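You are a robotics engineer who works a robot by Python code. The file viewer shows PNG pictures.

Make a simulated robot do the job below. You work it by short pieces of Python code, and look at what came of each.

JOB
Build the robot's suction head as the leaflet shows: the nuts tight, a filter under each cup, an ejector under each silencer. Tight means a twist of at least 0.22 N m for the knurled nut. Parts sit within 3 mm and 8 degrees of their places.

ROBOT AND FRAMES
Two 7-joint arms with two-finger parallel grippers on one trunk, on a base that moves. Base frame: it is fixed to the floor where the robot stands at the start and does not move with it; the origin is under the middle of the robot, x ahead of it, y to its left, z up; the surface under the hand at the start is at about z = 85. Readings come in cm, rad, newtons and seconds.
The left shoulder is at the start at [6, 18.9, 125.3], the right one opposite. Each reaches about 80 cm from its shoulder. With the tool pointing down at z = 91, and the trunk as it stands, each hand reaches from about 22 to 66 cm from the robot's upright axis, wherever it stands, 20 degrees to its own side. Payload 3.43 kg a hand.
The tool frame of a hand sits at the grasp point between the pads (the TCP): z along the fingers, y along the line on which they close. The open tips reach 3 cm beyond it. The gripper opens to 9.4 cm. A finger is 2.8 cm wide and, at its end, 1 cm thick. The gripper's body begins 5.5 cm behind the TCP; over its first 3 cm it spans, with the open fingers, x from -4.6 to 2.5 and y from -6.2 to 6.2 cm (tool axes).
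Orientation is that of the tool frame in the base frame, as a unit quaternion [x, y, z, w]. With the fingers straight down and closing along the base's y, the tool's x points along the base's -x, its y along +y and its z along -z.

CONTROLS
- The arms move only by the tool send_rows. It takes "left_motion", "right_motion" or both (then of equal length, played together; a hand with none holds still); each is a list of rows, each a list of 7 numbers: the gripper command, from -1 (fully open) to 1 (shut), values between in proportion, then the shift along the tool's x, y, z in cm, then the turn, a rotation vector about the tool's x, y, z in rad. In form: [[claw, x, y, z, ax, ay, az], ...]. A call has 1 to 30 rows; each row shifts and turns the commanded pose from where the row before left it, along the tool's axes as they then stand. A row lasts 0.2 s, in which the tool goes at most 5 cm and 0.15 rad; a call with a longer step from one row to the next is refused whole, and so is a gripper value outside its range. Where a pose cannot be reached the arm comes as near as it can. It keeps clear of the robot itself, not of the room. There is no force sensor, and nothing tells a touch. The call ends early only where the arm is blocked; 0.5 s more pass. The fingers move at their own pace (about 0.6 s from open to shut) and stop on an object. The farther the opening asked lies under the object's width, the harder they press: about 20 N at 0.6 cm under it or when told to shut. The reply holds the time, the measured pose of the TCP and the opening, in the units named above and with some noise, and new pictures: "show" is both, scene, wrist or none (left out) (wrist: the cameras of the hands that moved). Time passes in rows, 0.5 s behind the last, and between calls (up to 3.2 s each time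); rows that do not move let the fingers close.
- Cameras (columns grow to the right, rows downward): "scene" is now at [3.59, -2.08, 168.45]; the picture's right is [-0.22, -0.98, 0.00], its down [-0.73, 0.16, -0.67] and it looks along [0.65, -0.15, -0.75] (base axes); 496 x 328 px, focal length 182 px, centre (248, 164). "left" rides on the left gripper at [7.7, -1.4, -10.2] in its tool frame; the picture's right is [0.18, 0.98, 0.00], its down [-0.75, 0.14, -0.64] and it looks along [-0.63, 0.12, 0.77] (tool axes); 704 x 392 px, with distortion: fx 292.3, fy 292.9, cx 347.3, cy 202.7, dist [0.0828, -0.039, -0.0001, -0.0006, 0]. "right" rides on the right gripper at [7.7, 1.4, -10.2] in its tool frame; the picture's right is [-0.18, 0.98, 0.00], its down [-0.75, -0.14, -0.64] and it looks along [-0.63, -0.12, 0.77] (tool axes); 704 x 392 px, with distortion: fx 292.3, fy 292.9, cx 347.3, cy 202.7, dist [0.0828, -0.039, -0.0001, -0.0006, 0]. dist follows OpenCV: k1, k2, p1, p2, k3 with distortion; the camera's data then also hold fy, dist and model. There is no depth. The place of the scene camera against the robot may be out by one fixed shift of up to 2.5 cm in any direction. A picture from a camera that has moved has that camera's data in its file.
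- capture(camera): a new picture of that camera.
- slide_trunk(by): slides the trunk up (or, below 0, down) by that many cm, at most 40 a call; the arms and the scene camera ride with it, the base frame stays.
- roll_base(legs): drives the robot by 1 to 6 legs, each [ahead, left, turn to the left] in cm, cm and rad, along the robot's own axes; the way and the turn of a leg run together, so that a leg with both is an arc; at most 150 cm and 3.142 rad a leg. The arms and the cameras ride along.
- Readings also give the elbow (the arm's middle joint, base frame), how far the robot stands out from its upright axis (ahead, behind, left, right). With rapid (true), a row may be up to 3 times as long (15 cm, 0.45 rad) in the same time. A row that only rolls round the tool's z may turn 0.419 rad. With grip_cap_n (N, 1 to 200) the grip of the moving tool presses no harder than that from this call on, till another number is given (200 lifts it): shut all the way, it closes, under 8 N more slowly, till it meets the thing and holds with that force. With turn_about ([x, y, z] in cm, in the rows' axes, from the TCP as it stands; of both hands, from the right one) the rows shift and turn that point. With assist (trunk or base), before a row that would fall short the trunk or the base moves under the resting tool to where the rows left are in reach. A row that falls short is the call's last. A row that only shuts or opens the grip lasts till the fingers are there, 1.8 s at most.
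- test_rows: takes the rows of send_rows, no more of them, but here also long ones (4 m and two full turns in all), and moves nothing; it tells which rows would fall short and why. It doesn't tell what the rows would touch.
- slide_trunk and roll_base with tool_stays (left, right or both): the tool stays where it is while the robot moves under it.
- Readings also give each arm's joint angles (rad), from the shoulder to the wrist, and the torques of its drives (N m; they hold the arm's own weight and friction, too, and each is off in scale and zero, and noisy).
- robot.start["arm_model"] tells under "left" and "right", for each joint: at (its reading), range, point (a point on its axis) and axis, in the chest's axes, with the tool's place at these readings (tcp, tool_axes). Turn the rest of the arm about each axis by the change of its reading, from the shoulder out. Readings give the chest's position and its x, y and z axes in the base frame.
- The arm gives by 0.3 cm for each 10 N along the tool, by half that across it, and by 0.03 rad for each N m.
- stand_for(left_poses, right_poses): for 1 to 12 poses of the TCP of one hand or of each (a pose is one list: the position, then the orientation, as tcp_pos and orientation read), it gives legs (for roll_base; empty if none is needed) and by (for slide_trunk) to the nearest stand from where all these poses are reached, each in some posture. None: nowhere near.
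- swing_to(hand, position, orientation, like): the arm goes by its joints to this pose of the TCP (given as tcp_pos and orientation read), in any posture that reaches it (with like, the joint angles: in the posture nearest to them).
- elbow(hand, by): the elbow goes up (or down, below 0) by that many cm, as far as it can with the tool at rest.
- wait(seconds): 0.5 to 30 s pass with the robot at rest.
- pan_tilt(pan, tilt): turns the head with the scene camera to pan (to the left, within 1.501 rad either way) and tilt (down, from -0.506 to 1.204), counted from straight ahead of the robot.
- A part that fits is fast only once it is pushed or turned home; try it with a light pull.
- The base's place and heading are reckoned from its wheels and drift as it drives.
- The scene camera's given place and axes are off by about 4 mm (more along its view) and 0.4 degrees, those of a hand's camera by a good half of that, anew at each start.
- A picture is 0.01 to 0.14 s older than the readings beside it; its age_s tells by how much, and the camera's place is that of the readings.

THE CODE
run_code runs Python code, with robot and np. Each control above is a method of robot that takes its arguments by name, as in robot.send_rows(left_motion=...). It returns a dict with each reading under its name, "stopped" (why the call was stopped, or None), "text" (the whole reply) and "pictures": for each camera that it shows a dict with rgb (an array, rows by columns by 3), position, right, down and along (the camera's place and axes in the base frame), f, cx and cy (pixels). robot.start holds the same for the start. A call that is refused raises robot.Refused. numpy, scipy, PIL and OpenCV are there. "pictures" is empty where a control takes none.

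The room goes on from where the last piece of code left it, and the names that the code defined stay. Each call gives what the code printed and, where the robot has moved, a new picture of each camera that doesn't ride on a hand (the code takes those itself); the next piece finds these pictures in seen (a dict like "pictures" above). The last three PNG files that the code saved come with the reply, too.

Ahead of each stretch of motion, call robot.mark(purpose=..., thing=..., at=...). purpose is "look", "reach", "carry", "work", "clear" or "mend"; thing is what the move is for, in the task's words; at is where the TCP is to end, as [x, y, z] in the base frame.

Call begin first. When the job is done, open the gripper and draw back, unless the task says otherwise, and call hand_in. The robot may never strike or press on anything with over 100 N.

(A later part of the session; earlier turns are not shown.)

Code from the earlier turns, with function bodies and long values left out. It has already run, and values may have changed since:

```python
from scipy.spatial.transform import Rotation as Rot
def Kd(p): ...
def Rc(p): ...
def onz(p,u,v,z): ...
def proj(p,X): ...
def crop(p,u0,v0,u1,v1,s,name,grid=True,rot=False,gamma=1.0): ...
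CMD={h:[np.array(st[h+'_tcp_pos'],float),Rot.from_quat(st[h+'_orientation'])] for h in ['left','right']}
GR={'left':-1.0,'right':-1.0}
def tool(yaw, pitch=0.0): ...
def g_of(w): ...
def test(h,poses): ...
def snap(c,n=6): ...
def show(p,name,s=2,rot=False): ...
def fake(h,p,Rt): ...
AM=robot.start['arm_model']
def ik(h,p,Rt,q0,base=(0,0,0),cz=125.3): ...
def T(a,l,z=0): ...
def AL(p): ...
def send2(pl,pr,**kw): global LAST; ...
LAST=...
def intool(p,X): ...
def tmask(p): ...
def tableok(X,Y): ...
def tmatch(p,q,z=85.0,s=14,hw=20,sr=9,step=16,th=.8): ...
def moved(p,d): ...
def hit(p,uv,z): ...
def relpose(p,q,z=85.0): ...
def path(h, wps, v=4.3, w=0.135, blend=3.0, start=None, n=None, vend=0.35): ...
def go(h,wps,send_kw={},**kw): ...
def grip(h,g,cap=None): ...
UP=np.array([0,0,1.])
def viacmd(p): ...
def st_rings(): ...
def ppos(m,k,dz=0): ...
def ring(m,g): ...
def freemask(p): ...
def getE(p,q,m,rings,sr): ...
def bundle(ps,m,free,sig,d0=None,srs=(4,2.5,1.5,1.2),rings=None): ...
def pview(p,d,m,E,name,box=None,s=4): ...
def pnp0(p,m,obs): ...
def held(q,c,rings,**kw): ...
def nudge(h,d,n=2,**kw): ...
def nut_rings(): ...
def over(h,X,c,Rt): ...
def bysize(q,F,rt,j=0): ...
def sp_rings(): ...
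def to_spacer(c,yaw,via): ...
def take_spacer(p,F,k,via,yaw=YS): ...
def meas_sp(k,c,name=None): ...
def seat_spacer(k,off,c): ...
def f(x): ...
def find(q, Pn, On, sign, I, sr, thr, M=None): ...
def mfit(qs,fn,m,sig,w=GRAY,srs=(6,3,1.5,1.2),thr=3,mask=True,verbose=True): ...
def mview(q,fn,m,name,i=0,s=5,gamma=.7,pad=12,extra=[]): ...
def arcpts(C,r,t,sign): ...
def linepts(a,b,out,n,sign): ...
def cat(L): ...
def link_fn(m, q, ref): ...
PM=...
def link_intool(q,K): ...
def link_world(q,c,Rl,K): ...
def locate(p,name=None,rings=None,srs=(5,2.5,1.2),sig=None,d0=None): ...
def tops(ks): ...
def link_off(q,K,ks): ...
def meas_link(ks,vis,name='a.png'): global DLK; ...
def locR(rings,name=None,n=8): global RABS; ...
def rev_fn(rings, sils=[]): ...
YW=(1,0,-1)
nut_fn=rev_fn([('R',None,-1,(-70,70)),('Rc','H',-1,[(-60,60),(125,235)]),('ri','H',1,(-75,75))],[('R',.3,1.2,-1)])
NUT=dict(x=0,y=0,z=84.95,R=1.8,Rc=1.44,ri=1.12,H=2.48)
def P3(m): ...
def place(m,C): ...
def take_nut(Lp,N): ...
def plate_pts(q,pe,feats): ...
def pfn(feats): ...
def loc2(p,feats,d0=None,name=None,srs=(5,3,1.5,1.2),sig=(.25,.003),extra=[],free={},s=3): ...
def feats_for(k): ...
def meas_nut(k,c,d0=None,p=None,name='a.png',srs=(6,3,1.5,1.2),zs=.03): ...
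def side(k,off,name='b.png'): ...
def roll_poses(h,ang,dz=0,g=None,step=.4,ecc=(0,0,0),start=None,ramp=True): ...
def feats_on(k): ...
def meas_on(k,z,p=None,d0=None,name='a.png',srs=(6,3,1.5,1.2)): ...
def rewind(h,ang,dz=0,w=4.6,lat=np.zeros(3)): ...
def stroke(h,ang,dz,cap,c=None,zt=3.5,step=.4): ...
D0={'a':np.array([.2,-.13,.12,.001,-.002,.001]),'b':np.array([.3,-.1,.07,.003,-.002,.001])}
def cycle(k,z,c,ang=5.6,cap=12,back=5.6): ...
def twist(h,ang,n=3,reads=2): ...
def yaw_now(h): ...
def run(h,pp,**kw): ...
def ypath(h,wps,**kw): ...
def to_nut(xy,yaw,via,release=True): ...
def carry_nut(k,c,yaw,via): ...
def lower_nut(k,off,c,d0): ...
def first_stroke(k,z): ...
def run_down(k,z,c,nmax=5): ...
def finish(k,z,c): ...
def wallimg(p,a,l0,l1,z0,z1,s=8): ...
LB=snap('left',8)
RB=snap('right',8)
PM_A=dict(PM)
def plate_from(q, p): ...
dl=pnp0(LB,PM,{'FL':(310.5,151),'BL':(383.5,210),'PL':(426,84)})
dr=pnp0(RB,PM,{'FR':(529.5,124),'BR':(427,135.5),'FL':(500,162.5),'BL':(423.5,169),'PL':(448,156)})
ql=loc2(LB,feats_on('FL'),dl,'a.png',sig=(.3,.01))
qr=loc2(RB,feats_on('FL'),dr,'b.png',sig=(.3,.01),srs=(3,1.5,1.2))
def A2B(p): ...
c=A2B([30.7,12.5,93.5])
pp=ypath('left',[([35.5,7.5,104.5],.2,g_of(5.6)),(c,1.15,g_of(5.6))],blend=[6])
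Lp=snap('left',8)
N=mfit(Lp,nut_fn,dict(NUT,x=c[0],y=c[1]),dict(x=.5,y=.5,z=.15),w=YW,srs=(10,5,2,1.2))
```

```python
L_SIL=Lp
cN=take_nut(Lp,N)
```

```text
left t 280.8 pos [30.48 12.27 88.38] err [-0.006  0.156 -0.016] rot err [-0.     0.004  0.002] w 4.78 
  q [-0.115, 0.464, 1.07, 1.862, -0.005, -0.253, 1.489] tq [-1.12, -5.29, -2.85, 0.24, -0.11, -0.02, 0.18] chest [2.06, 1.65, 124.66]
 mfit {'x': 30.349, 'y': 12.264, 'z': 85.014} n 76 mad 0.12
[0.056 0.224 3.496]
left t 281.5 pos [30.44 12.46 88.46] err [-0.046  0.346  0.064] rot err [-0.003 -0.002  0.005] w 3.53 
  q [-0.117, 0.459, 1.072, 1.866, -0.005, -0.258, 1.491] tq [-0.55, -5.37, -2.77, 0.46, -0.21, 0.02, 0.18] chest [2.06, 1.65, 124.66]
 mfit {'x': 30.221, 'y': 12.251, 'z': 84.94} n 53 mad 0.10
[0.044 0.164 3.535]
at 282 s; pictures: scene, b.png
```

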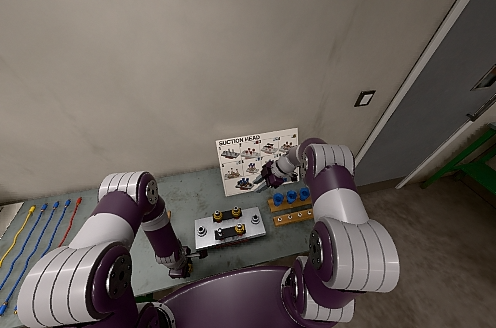

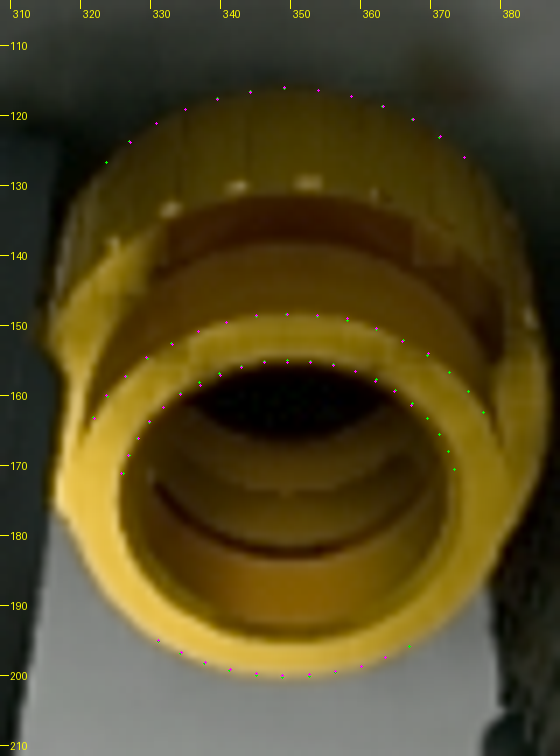

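```python
k='FL'
hv=ppos(PM,k)+UP*4.3
qq,e=ik('left',hv,tool(2.0),np.array([-.6,.2,.7,1.95,0,.3,2.8]),base=(2.02,1.89,-.214),cz=124.66); print(qq,e)
yaw=2.0+(2.78-qq[6]); print(yaw)
D0['a']=np.array([.15,-.1,.05,.002,-.001,0]); D0['b']=np.array([.2,0,0,.002,0,0])
q,off,cN=carry_nut(k,cN,yaw,T(30.5,13.5,0))
```

```text
[-0.581  0.283  0.656  1.809  0.002  0.394  2.794] 5.475106265146796e-07
1.9863292576091318
9
left t 284.0 pos [ 35.37  -4.05 102.12] err [ 0.142  0.141 -0.116] rot err [ 0.003 -0.002  0.   ] w 3.53 
  q [-0.553, 0.358, 0.6, 1.855, -0.009, 0.326, 2.765] tq [-0.74, -6.91, -5.18, -3.79, -0.19, 0.22, 0.13] chest [2.02, 1.5, 126.12]
 loc [ 0.324 -0.098  0.12 ] [ 3.42  -5.009  0.207] n 125 mad 0.10 {}
 nut in tool [0.068 0.182 3.539] off [0.476 0.175 0.595] stem in tool [0.038 0.689 3.535]
at 284 s; pictures: scene, a.png
```

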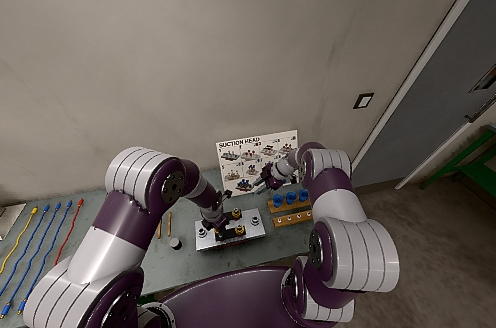

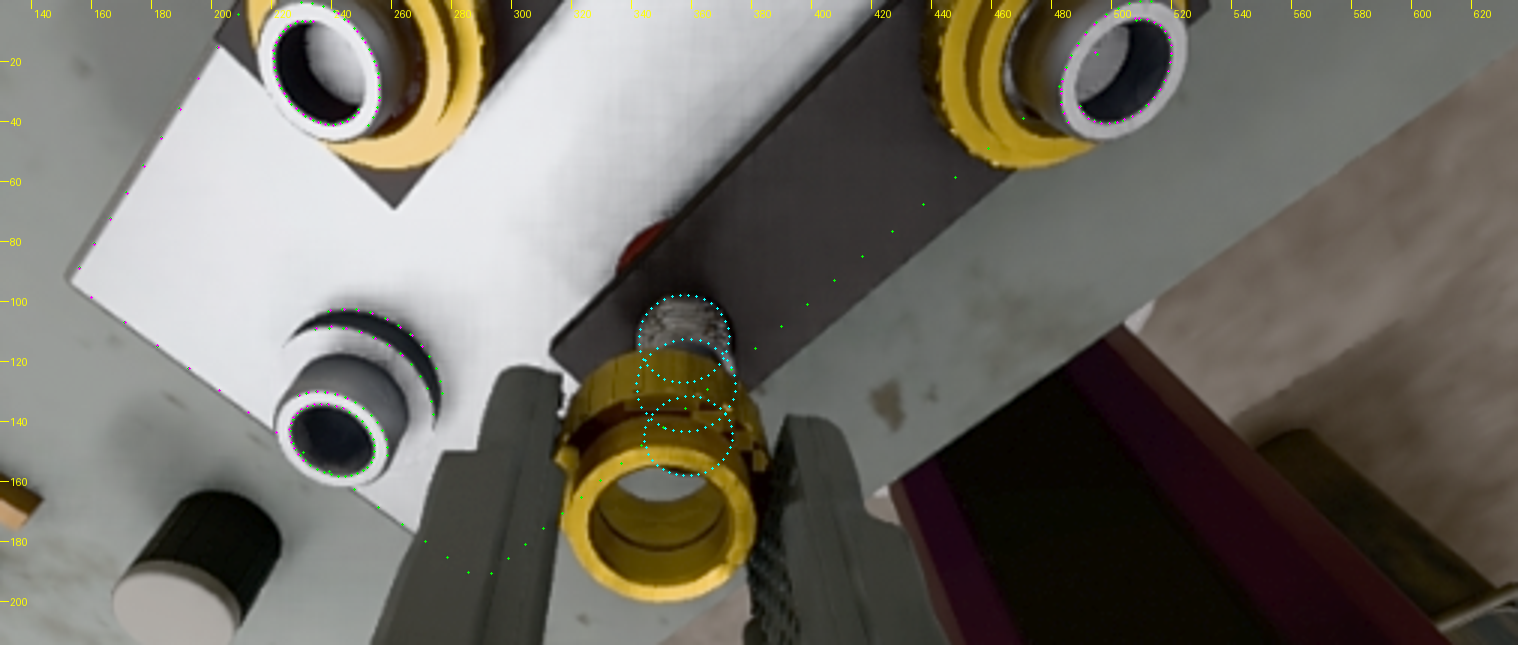

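```python
D0['a']=q['d']
q,off,c=lower_nut(k,off,cN,q['d'])
```

```text
left t 284.9 pos [ 34.78  -4.14 101.87] err [ 0.029  0.226 -0.171] rot err [ 0.001 -0.003  0.   ] w 3.53 
  q [-0.571, 0.358, 0.607, 1.859, -0.007, 0.316, 2.78] tq [-0.74, -7.36, -5.19, -3.19, -0.2, 0.1, 0.17] chest [2.03, 1.5, 126.12]
 loc [ 0.458 -0.256  0.07 ] [ 2.59  -4.515  0.091] n 130 mad 0.10 {}
 nut in tool [0.062 0.186 3.543] off [-0.067 -0.088  0.35 ] stem in tool [0.008 0.089 3.544]
left t 286.5 pos [34.94 -4.22 98.11] err [0.121 0.058 0.199] rot err [ 0.001 -0.006  0.   ] w 3.53 
  q [-0.571, 0.461, 0.653, 1.799, -0.021, 0.225, 2.794] tq [-2.2, -6.51, -3.98, -1.34, -0.06, 0.6, 0.22] chest [2.12, 1.59, 126.02]
 loc [ 0.279 -0.077  0.081] [ 3.257 -3.501  0.45 ] n 160 mad 0.19 {}
 nut z -3.593 off [ 0.011 -0.006] in tool [-0.003  0.193  3.649]
at 286 s; pictures: scene, a.png, c.png
```

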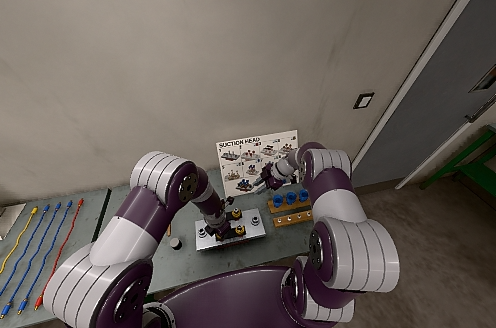

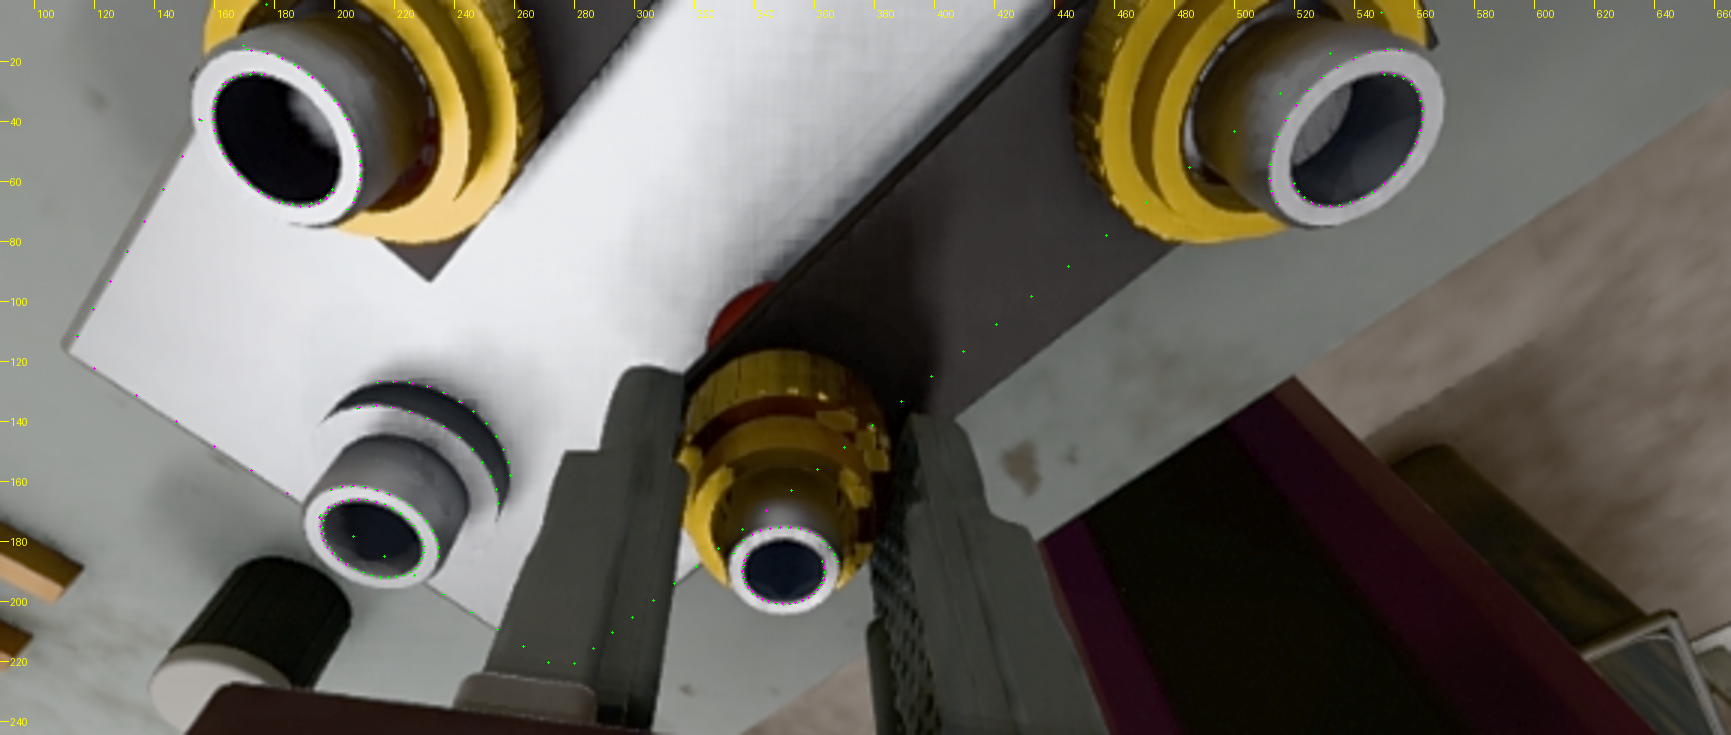

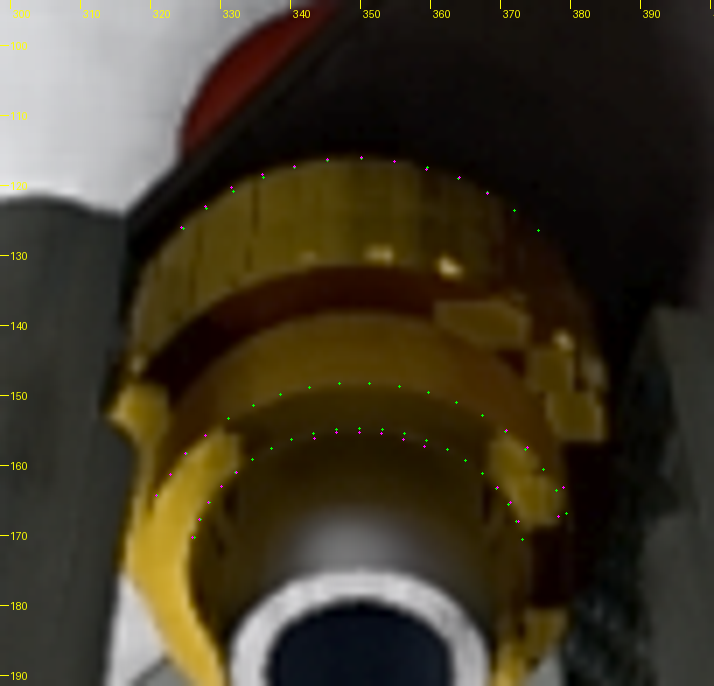

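```python
D0['a']=q['d']
z,c=first_stroke(k,off[2])
z,c=run_down(k,z,c)
print(z,c)
```

```text
left t 290.0 pos [35.06 -4.25 97.99] err [0.241 0.028 0.229] rot err [ 0.002 -0.009  0.   ] w 3.41 
  q [-0.572, 0.475, 0.637, 1.806, -0.035, 0.216, -2.843] tq [-3.91, -5.54, -3.14, -0.12, 0.16, 1.46, 0.13] chest [2.09, 1.52, 126.06]
 loc [ 0.34  -0.053  0.094] [ 2.95  -2.733  3.483] n 188 mad 0.19 {}
 nut z -3.701 off [ 0.019 -0.002] in tool [-0.246  0.186  3.599]
== remaining rad 20.49
left t 294.1 pos [34.81 -4.11 97.68] err [-0.009  0.168  0.019] rot err [-0.    -0.     0.008] w 4.62 
  q [-0.569, 0.457, 0.677, 1.78, -0.005, 0.227, 2.808] tq [-0.53, -6.66, -4.75, -2.65, -0.14, 0.2, 0.16] chest [1.97, 1.43, 126.13]
 loc [ 0.314 -0.154  0.067] [ 3.835 -5.313 -0.676] n 151 mad 0.19 {}
 nut z -3.712 off [ 0.008 -0.011] in tool [0.076 0.11  3.409]
left t 298.3 pos [34.89 -4.18 97.57] err [0.071 0.098 0.071] rot err [0.004 0.001 0.   ] w 3.41 
  q [-0.567, 0.478, 0.654, 1.789, -0.005, 0.22, -2.878] tq [-0.78, -6.74, -4.23, -2.41, -0.27, 0.12, 0.15] chest [1.96, 1.43, 126.13]
 loc [0.261 0.027 0.063] [ 3.418 -1.964  4.688] n 165 mad 0.20 {}
 nut z -3.894 off [ 0.006 -0.002] in tool [0.026 0.188 3.398]
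== remaining rad 12.42
left t 302.3 pos [34.91 -4.28 97.66] err [ 0.091 -0.002  0.059] rot err [-0.    -0.     0.005] w 4.62 
  q [-0.569, 0.45, 0.693, 1.766, 0.0, 0.23, 2.8] tq [-0.95, -7.06, -5.07, -3.13, -0.23, 0.14, 0.15] chest [1.98, 1.44, 126.13]
 loc [ 0.363 -0.194  0.076] [ 4.231 -4.217  1.152] n 146 mad 0.19 {}
 nut z -3.854 off [ 0.007 -0.011] in tool [0.008 0.101 3.522]
left t 306.8 pos [34.79 -4.21 97.51] err [-0.029  0.068  0.071] rot err [ 0.     0.    -0.004] w 3.42 
  q [-0.569, 0.489, 0.665, 1.782, -0.005, 0.202, -2.878] tq [-1.57, -6.69, -3.92, -1.07, -0.01, 0.44, 0.02] chest [2.08, 1.56, 126.55]
 loc [ 0.395 -0.115  0.025] [ 3.436 -1.585  0.429] n 165 mad 0.19 {}
 nut z -3.966 off [ 0.019 -0.002] in tool [0.035 0.182 3.463]
== remaining rad 9.38
left t 310.8 pos [34.81 -4.26 97.51] err [-0.009  0.018  0.034] rot err [ 0.006  0.001 -0.002] w 4.64 
  q [-0.572, 0.478, 0.689, 1.758, -0.016, 0.218, 2.817] tq [-0.27, -7.31, -4.82, -2.77, -0.15, 0.2, 0.18] chest [1.95, 1.51, 126.52]
 loc [ 0.428 -0.136  0.03 ] [ 5.185 -7.262 -2.54 ] n 142 mad 0.19 {}
 nut z -3.981 off [ 0.009 -0.008] in tool [0.017 0.062 3.411]
left t 315.1 pos [34.88 -4.2  97.37] err [0.061 0.078 0.057] rot err [ 0.002 -0.001  0.   ] w 3.39 
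  q [-0.567, 0.492, 0.67, 1.772, -0.002, 0.208, -2.885] tq [-0.07, -6.67, -4.35, -2.54, -0.29, 0.4, 0.2] chest [1.93, 1.49, 126.52]
 loc [ 0.335 -0.084  0.158] [ 2.795 -0.647  1.553] n 165 mad 0.19 {}
 nut z -4.132 off [0.009 0.004] in tool [-0.01   0.183  3.453]
== remaining rad 2.42
-4.132139834007091 [-0.01   0.183  3.453]
at 315 s; pictures: scene, a.png, c.png
```

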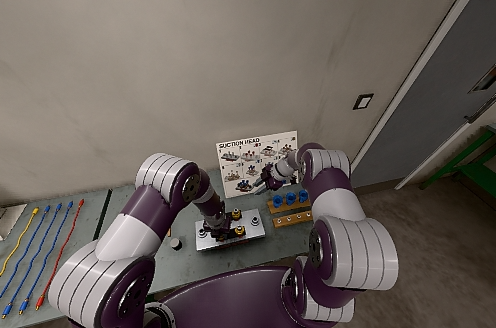

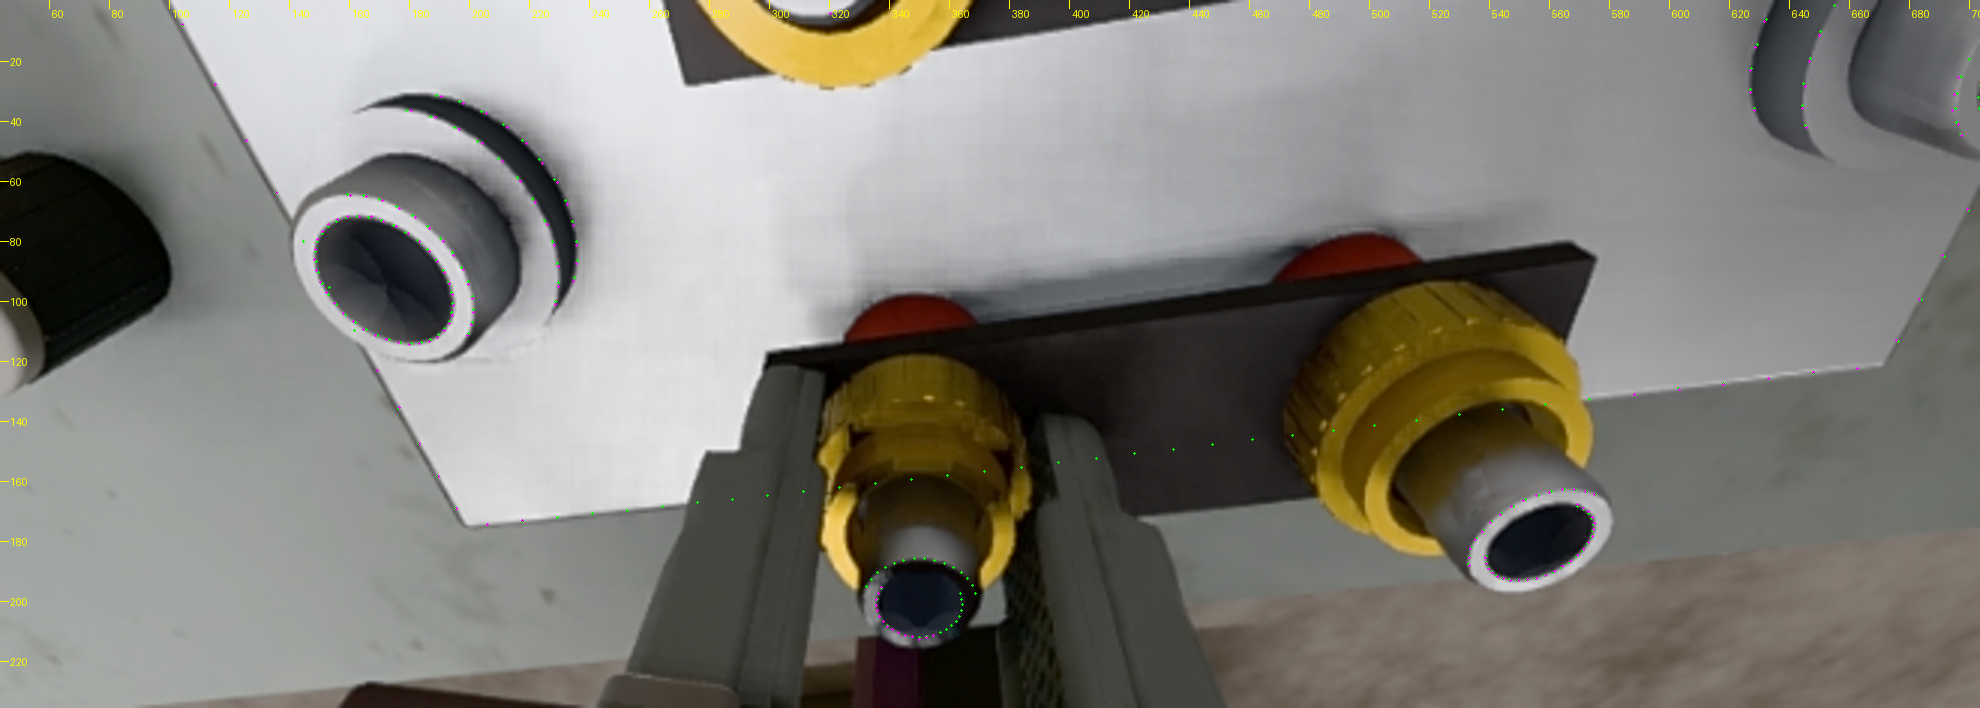

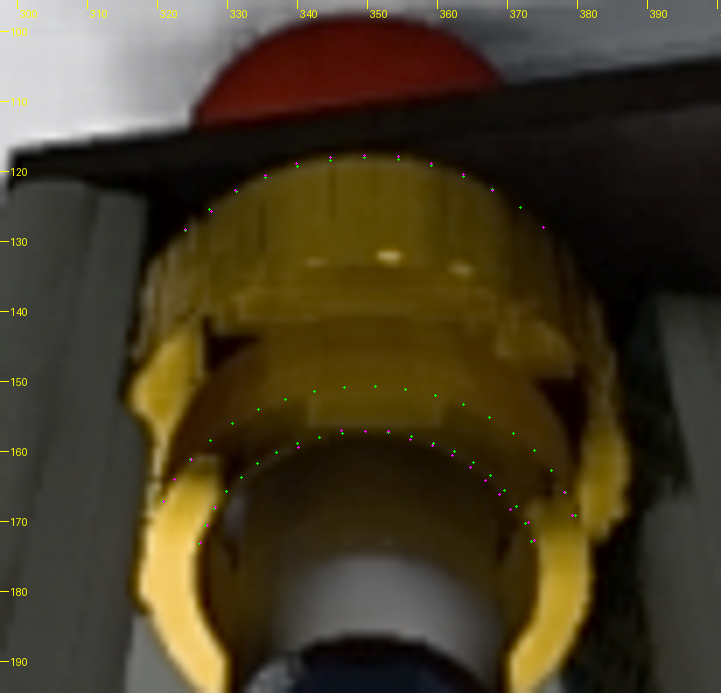

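```python
z,c,tq=finish(k,z,c); print(z,c,tq)
```

```text
left t 319.1 pos [34.91 -4.21 97.37] err [ 0.091  0.068 -0.04 ] rot err [0.004 0.002 0.005] w 4.61 
  q [-0.569, 0.464, 0.71, 1.742, -0.007, 0.229, 2.806] tq [-0.47, -7.04, -4.91, -2.99, -0.12, 0.22, 0.21] chest [1.97, 1.5, 126.52]
 loc [ 0.396 -0.192 -0.008] [ 2.17  -5.369 -2.789] n 147 mad 0.10 {}
 nut z -4.107 off [ 0.01  -0.011] in tool [-0.006  0.166  3.6  ]
left t 322.3 pos [34.86 -4.2  97.29] err [ 0.041  0.078 -0.062] rot err [0.    0.    0.012] w 3.41 
  q [-0.569, 0.473, 0.702, 1.752, -0.003, 0.213, -1.11] tq [-2.02, -7.0, -4.22, -1.47, -0.39, 0.58, -0.44] chest [2.13, 1.46, 126.5]
left t 323.1 pos [34.88 -4.36 97.49] err [ 0.061 -0.082  0.138] rot err [ 0.002 -0.003  0.016] w 3.45 
  q [-0.572, 0.473, 0.702, 1.751, -0.019, 0.213, -1.148] tq [-1.64, -6.8, -4.17, -1.64, -0.52, 0.62, -0.47] chest [2.13, 1.46, 126.5]
  q7 torque [-0.47, -0.25] q7 -1.154 w 3.44
 loc [0.201 0.015 0.034] [-1.656  1.218 -5.147] n 62 mad 0.18 {}
 nut z -4.249 off [0.018 0.013] in tool [-0.011  0.168  3.544]
-4.2492253620668805 [-0.011  0.168  3.544] [-0.47, -0.25]
at 324 s; pictures: scene, a.png, c.png
```

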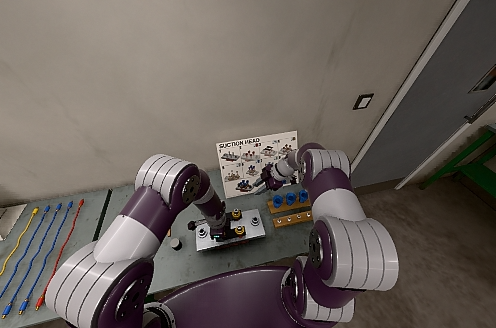

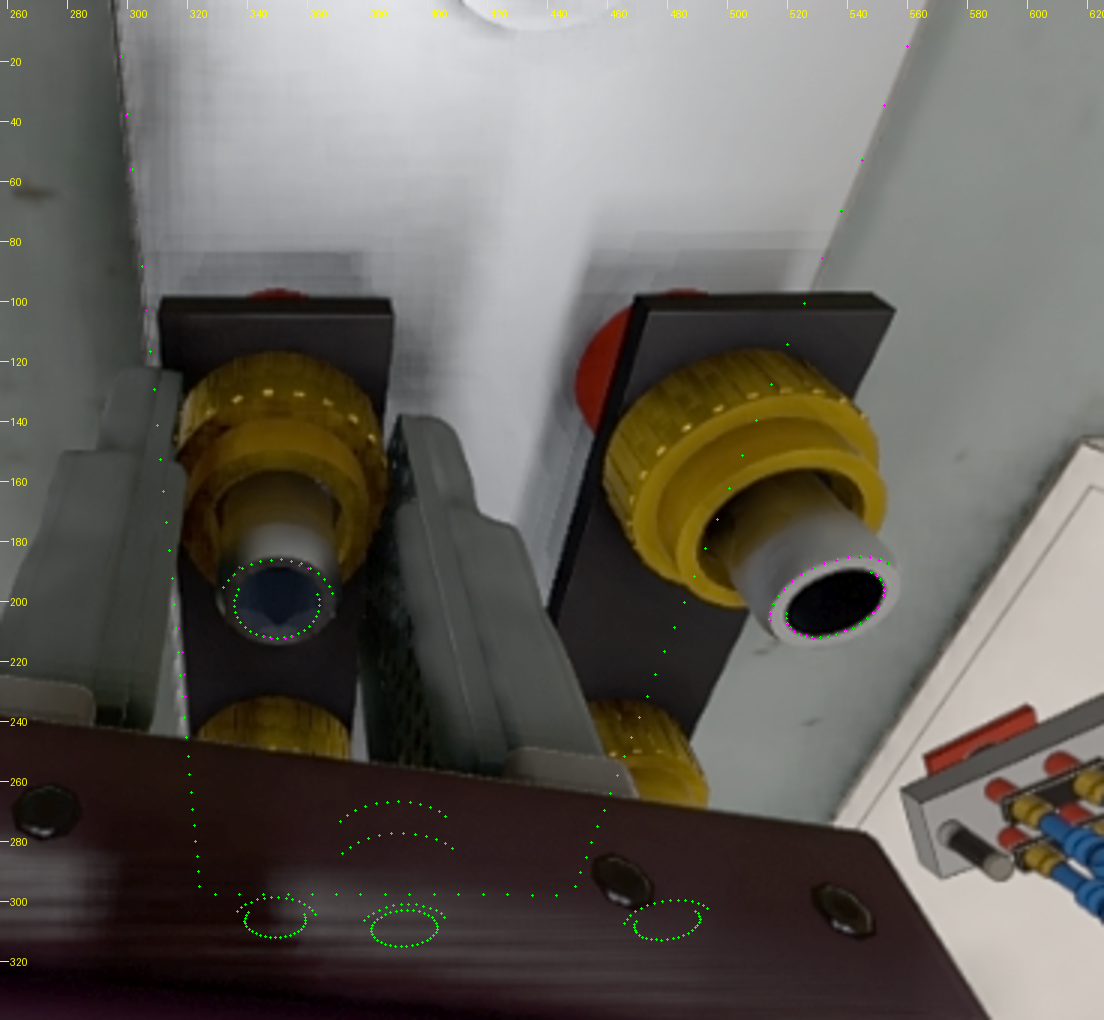

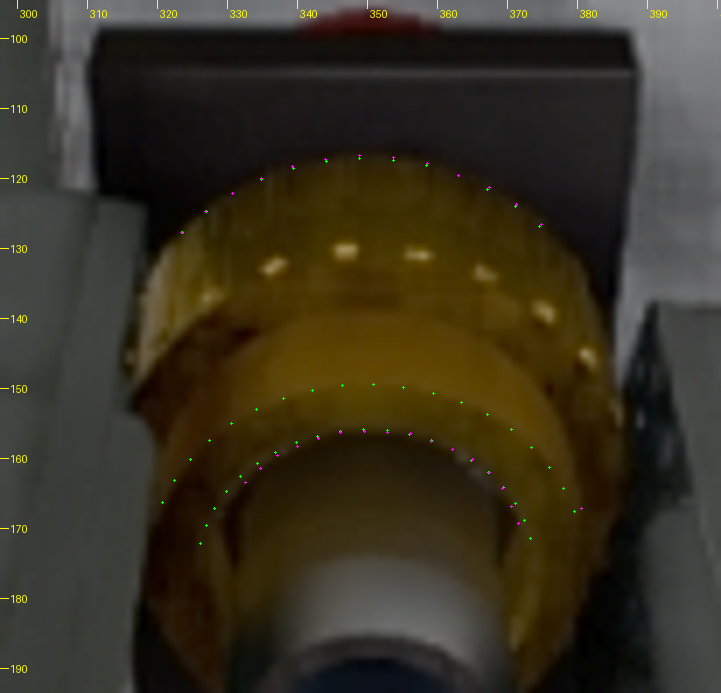

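```python
SC=snap('scene',12); crop(SC,230,170,330,240,14,'a.png')
for kk,dz in [('PR',PM['dzp']),('FR',0),('BR',0),('PL',PM['dzp'])]: print(kk,proj(SC,ppos(PM,kk,dz)))
Rn=snap('right',6); crop(Rn,0,0,300,200,5,'b.png',rot=True,grid=False)
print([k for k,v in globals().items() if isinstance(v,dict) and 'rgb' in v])
print(AM['right']['range'],AM['left']['range'])
```

```text
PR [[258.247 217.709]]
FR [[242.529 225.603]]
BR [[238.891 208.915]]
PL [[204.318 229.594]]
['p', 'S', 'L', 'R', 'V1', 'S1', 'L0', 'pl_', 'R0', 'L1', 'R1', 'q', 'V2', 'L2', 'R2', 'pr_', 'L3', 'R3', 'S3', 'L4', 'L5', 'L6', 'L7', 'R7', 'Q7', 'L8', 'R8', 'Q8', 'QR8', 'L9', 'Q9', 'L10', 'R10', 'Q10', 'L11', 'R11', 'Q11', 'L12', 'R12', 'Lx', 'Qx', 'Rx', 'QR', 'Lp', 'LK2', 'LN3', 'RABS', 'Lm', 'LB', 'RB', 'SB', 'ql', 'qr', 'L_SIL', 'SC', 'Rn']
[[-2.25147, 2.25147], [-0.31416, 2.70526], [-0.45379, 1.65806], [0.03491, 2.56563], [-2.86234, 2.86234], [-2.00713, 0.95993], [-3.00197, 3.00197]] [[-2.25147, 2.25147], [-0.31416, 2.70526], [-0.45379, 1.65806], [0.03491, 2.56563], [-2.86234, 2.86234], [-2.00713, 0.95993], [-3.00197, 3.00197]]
at 324 s; pictures: a.png, b.png
```

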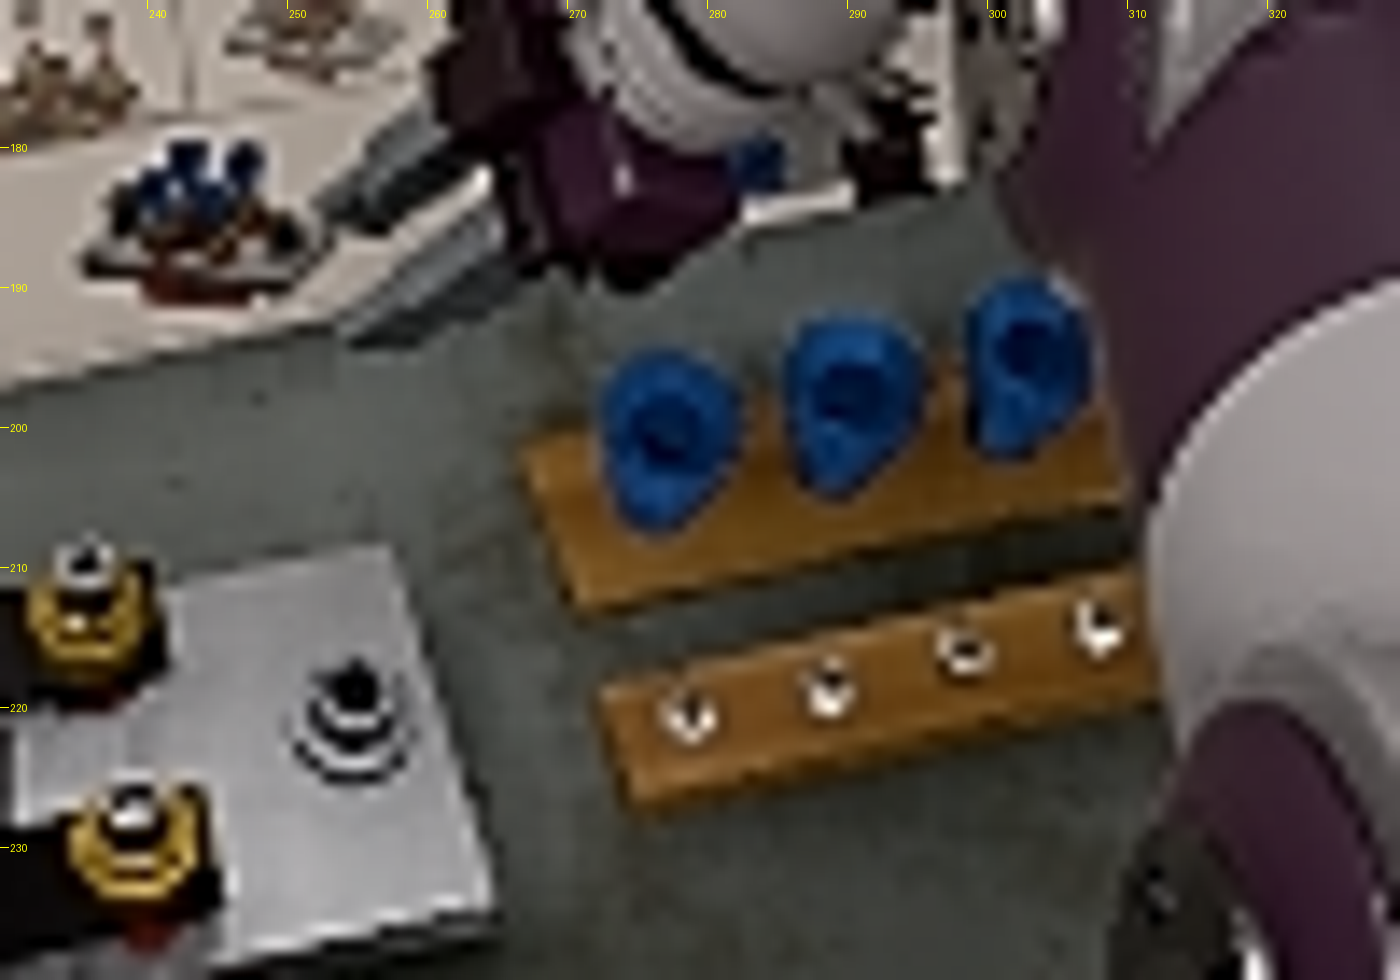

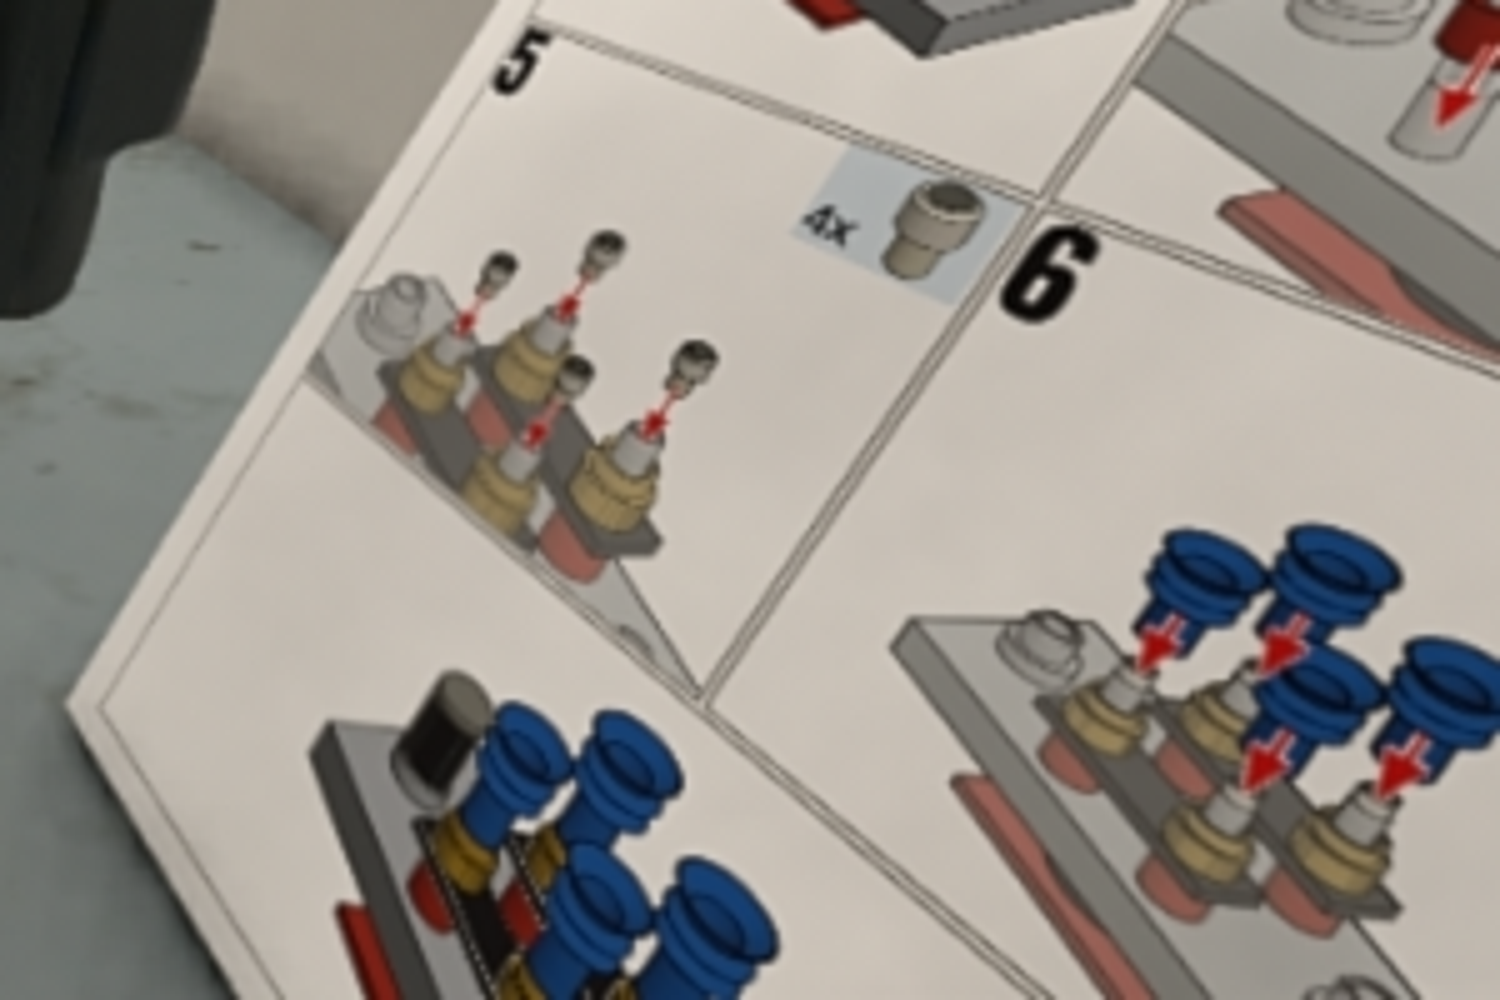

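```python
sh_=np.mean([ppos(PM,kk,dz)-onz(SC,u,v,PM['zt']+dz) for kk,dz,u,v in [('PR',PM['dzp'],254.7,218.4),('FR',0,239,226.4),('BR',0,235.5,209.7)]],0); print(sh_)
FIL=[onz(SC,u,v,88.3)+sh_ for u,v in [(278.8,220.0),(288.8,218.1),(298.5,215.9),(308.1,214.0)]]
CUP=[onz(SC,u,v,92)+sh_ for u,v in [(277.4,199.3),(290.5,196.9),(303.3,194.3)]]
for f_ in FIL+CUP: print(f_,AL(f_))
YR=1.36
hvR=FIL[0]+UP*8
ppR=path('right',[(hvR+UP*3+[0,1.5,0],tool(YR),g_of(3.2)),(hvR,tool(YR),g_of(3.2))],blend=3); print(len(ppR)); test('right',ppR+[(hvR-UP*6,tool(YR),0)])
for a in ppR: print(AL(a[0]),AL(a[0]+a[1].apply([0,0,3.1])),AL(a[0]+a[1].apply([7.5,1.5,-10.2])))
# left park
def tilt(yaw,pitch): return tool(yaw,pitch)
for (a,l,z,yw,pt) in [(38.5,21,104,-1.8,.55),(36,22,103,-1.65,.6),(42,21,103,-1.95,.55)]:
    Qp=tool(yw,pt); pk=T(a,l,z); fk_=fake('left',pk,Qp)
    print('cam',AL(fk_['position']),[ (kk,np.round(proj(fk_,ppos(PM,kk,dz))[0])) for kk,dz in [('FL',0),('FR',0),('BL',0),('BR',0),('FR',4),('BR',4),('PL',-4.4),('PR',-4.4)]])
    print(ik('left',pk,Qp,np.array(LAST['left_joint angles']),base=(2.02,1.89,-.214),cz=126))
```

```text
[-0.317 -1.483  0.   ]
[ 32.386 -31.682  88.3  ] [ 38.567 -23.773  88.3  ]
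[ 31.196 -36.457  88.3  ] [ 38.457 -28.694  88.3  ]
[ 30.175 -41.264  88.3  ] [ 38.52  -33.607  88.3  ]
[ 29.03  -46.014  88.3  ] [ 38.449 -38.492  88.3  ]
[ 40.503 -35.31   92.   ] [ 47.284 -25.526  92.   ]
[ 38.937 -41.84   92.   ] [ 47.194 -32.24   92.   ]
[ 37.497 -48.437  92.   ] [ 47.242 -38.992  92.   ]
8
every row is in reach
[ 46.808 -16.327 105.462] [ 47.148 -14.66  102.871] [ 44.365 -28.068 109.79 ]
[ 45.536 -17.215 104.548] [ 45.828 -15.772 101.82 ] [ 43.207 -28.553 109.892]
[ 43.84  -18.399 103.329] [ 44.066 -17.271 100.45 ] [ 41.687 -29.069 109.966]
[ 42.144 -19.582 102.11 ] [ 42.302 -18.786  99.118] [ 40.191 -29.443 109.951]
[ 40.449 -20.766 100.89 ] [ 40.538 -20.311  97.825] [ 38.716 -29.686 109.833]
[ 38.869 -22.029  99.449] [ 38.893 -21.905  96.351] [ 37.364 -29.945 109.329]
[ 38.462 -23.208  97.446] [ 38.463 -23.203  94.346] [ 37.043 -30.737 107.635]
[ 38.567 -23.773  96.3  ] [ 38.567 -23.773  93.2  ] [ 37.151 -31.29  106.5  ]
cam [ 37.17   32.854 108.591] [('FL', array([297., 191.])), ('FR', array([298., 212.])), ('BL', array([368., 201.])), ('BR', array([355., 220.])), ('FR', array([293., 243.])), ('BR', array([353., 250.])), ('PL', array([347., 118.])), ('PR', array([327., 203.]))]
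(array([ 0.317,  0.5  ,  0.428,  1.958,  0.912,  0.674, -2.746]), 1.1576773291170855e-05)
cam [ 32.883  33.734 106.993] [('FL', array([294., 193.])), ('FR', array([287., 209.])), ('BL', array([362., 205.])), ('BR', array([343., 219.])), ('FR', array([282., 240.])), ('BR', array([339., 248.])), ('PL', array([355., 130.])), ('PR', array([311., 198.]))]
(array([ 0.42 ,  0.542,  0.384,  2.109, -1.999, -0.637,  0.175]), 5.0964844886506896e-05)
cam [ 42.456  32.919 107.591] [('FL', array([288., 201.])), ('FR', array([300., 221.])), ('BL', array([359., 208.])), ('BR', array([357., 227.])), ('FR', array([295., 252.])), ('BR', array([355., 257.])), ('PL', array([322., 127.])), ('PR', array([335., 210.]))]
(array([ 0.27 ,  0.937, -0.219,  2.113,  0.787,  0.732, -2.711]), 6.6871572252957605e-06)
at 324 s; pictures: scene
```

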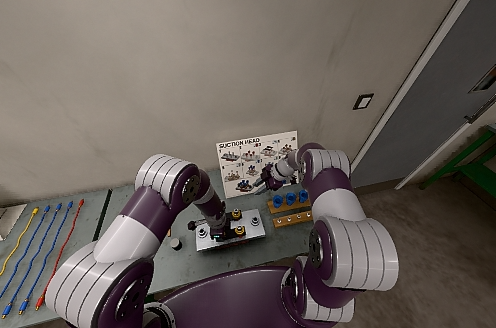

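```python
pk=T(38.2,21.5,106); Qp=tool(-1.78,.55)
GR_=GR['left']; GR['left']=g_of(4.8)
ppL=path('left',[(CMD['left'][0]+UP*7.5,None,g_of(4.8)),(pk,Qp,g_of(8))],blend=2.5); GR['left']=GR_
print(len(ppL)); 
for a in ppL: print(AL(a[0]),AL(a[0]+a[1].apply([0,0,3.1])))
r=test('left',ppL); assert 'every row' in r['text']
robot.mark(purpose='clear',thing='knurled nut',at=pk.tolist())
grip('left',g_of(4.8))
ppR=path('right',[(hvR+UP*3+[0,1.5,0],tool(YR),g_of(3.2)),(hvR,tool(YR),g_of(3.2))],blend=3,n=len(ppL))
robot.mark(purpose='reach',thing='filter',at=(FIL[0]+UP*2.3).tolist())
send2(ppL,ppR)
RF=snap('right',10); show(RF,'a.png'); LS=snap('left',10); show(LS,'b.png')
```

```text
8
[34.906  3.493 99.   ] [34.906  3.493 95.9  ]
[ 34.906   3.493 102.09 ] [34.906  3.493 98.99 ]
[ 35.306   5.682 104.985] [ 35.292   5.475 101.892]
[ 36.039   9.686 105.247] [ 36.009   9.103 102.202]
[ 36.772  13.691 105.502] [ 36.743  12.74  102.552]
[ 37.467  17.495 105.745] [ 37.456  16.209 102.924]
[ 37.944  20.098 105.911] [ 37.951  18.592 103.201]
[ 38.2  21.5 106. ] [ 38.221  19.88  103.357]
every row is in reach
left t 324.2 pos [34.77 -4.38 97.36] err [-0.049 -0.102  0.008] rot err [ 0.004 -0.002 -0.001] w 4.81 
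  q [-0.574, 0.471, 0.702, 1.752, -0.019, 0.215, -1.162] tq [0.14, -7.19, -5.06, -2.79, -0.13, 0.2, 0.13] chest [2.01, 1.52, 126.69]
left t 327.3 pos [ 42.16  12.36 105.93] err [ 0.164 -0.201 -0.07 ] rot err [-0.003 -0.    -0.001] w 7.99 
  q [0.344, 0.152, 0.909, 1.641, 0.764, 0.798, -2.552] tq [-0.46, -6.01, -5.11, -3.64, 0.03, 0.9, 0.17] chest [2.11, 1.61, 126.05]
right t 327.3 pos [ 32.51 -31.64  96.39] err [0.124 0.042 0.09 ] rot err [-0.006  0.001 -0.   ] w 3.22 
  q [0.223, 0.079, 1.379, 1.264, -0.01, 0.417, -1.789] tq [0.01, -9.37, -8.22, -2.84, 0.01, -0.06, -0.02] chest [2.11, 1.61, 126.05]
at 327 s; pictures: scene, a.png, b.png
```

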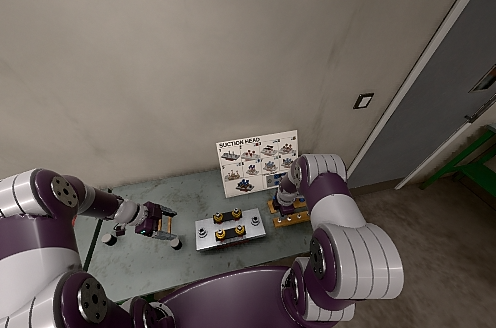

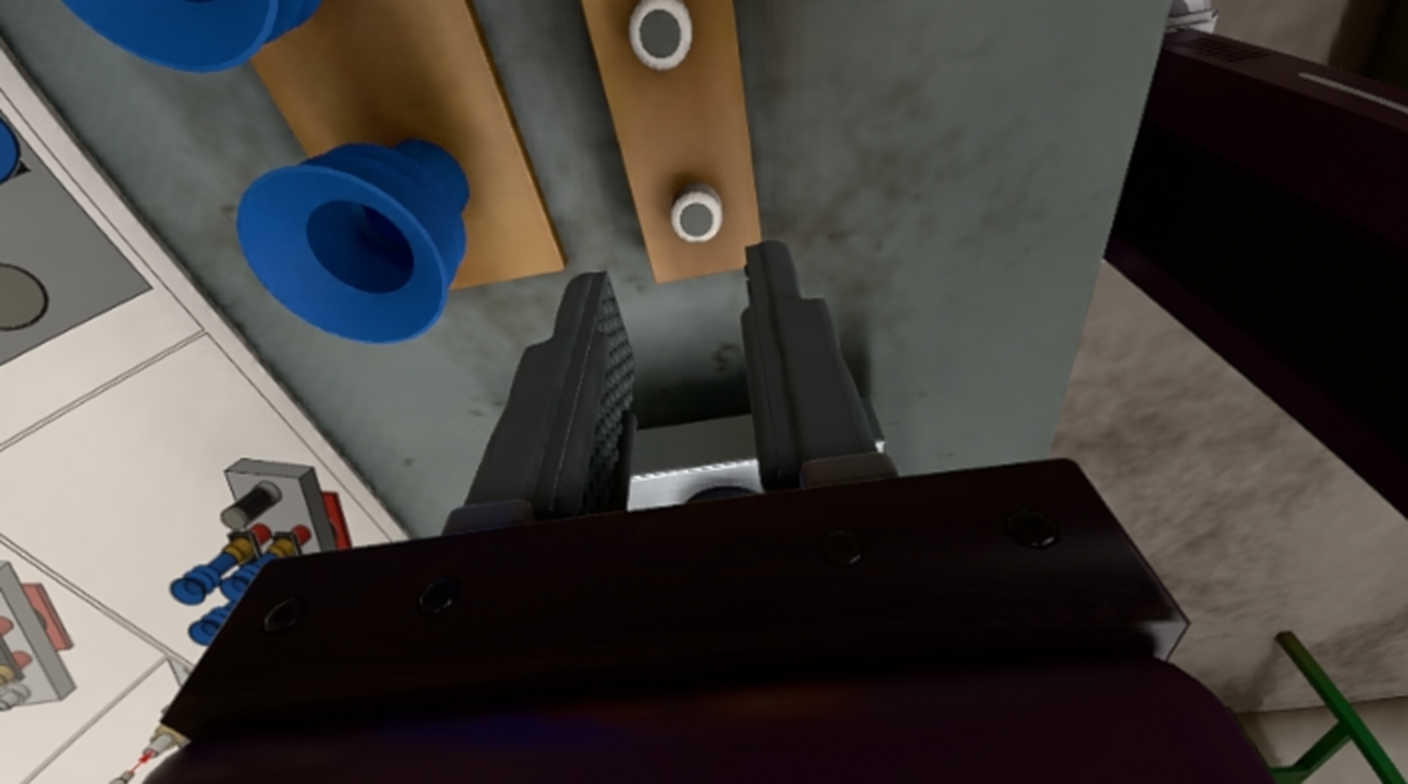

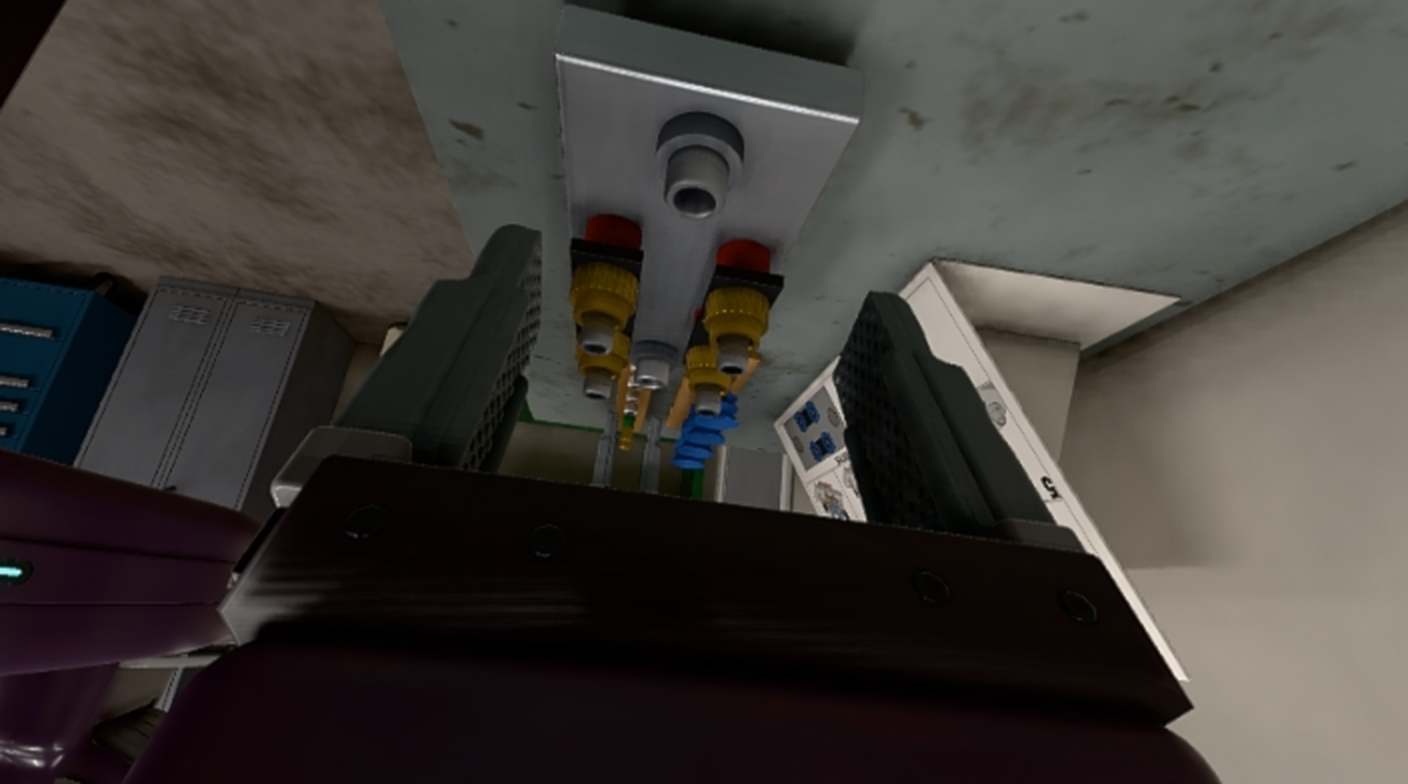

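```python
crop(RF,290,0,400,150,7,'a.png'); crop(LS,270,150,400,250,10,'b.png',rot=False,gamma=.8); crop(RF,100,50,290,190,7,'c.png',gamma=.7)
```

```text
at 327 s; pictures: a.png, b.png, c.png
```

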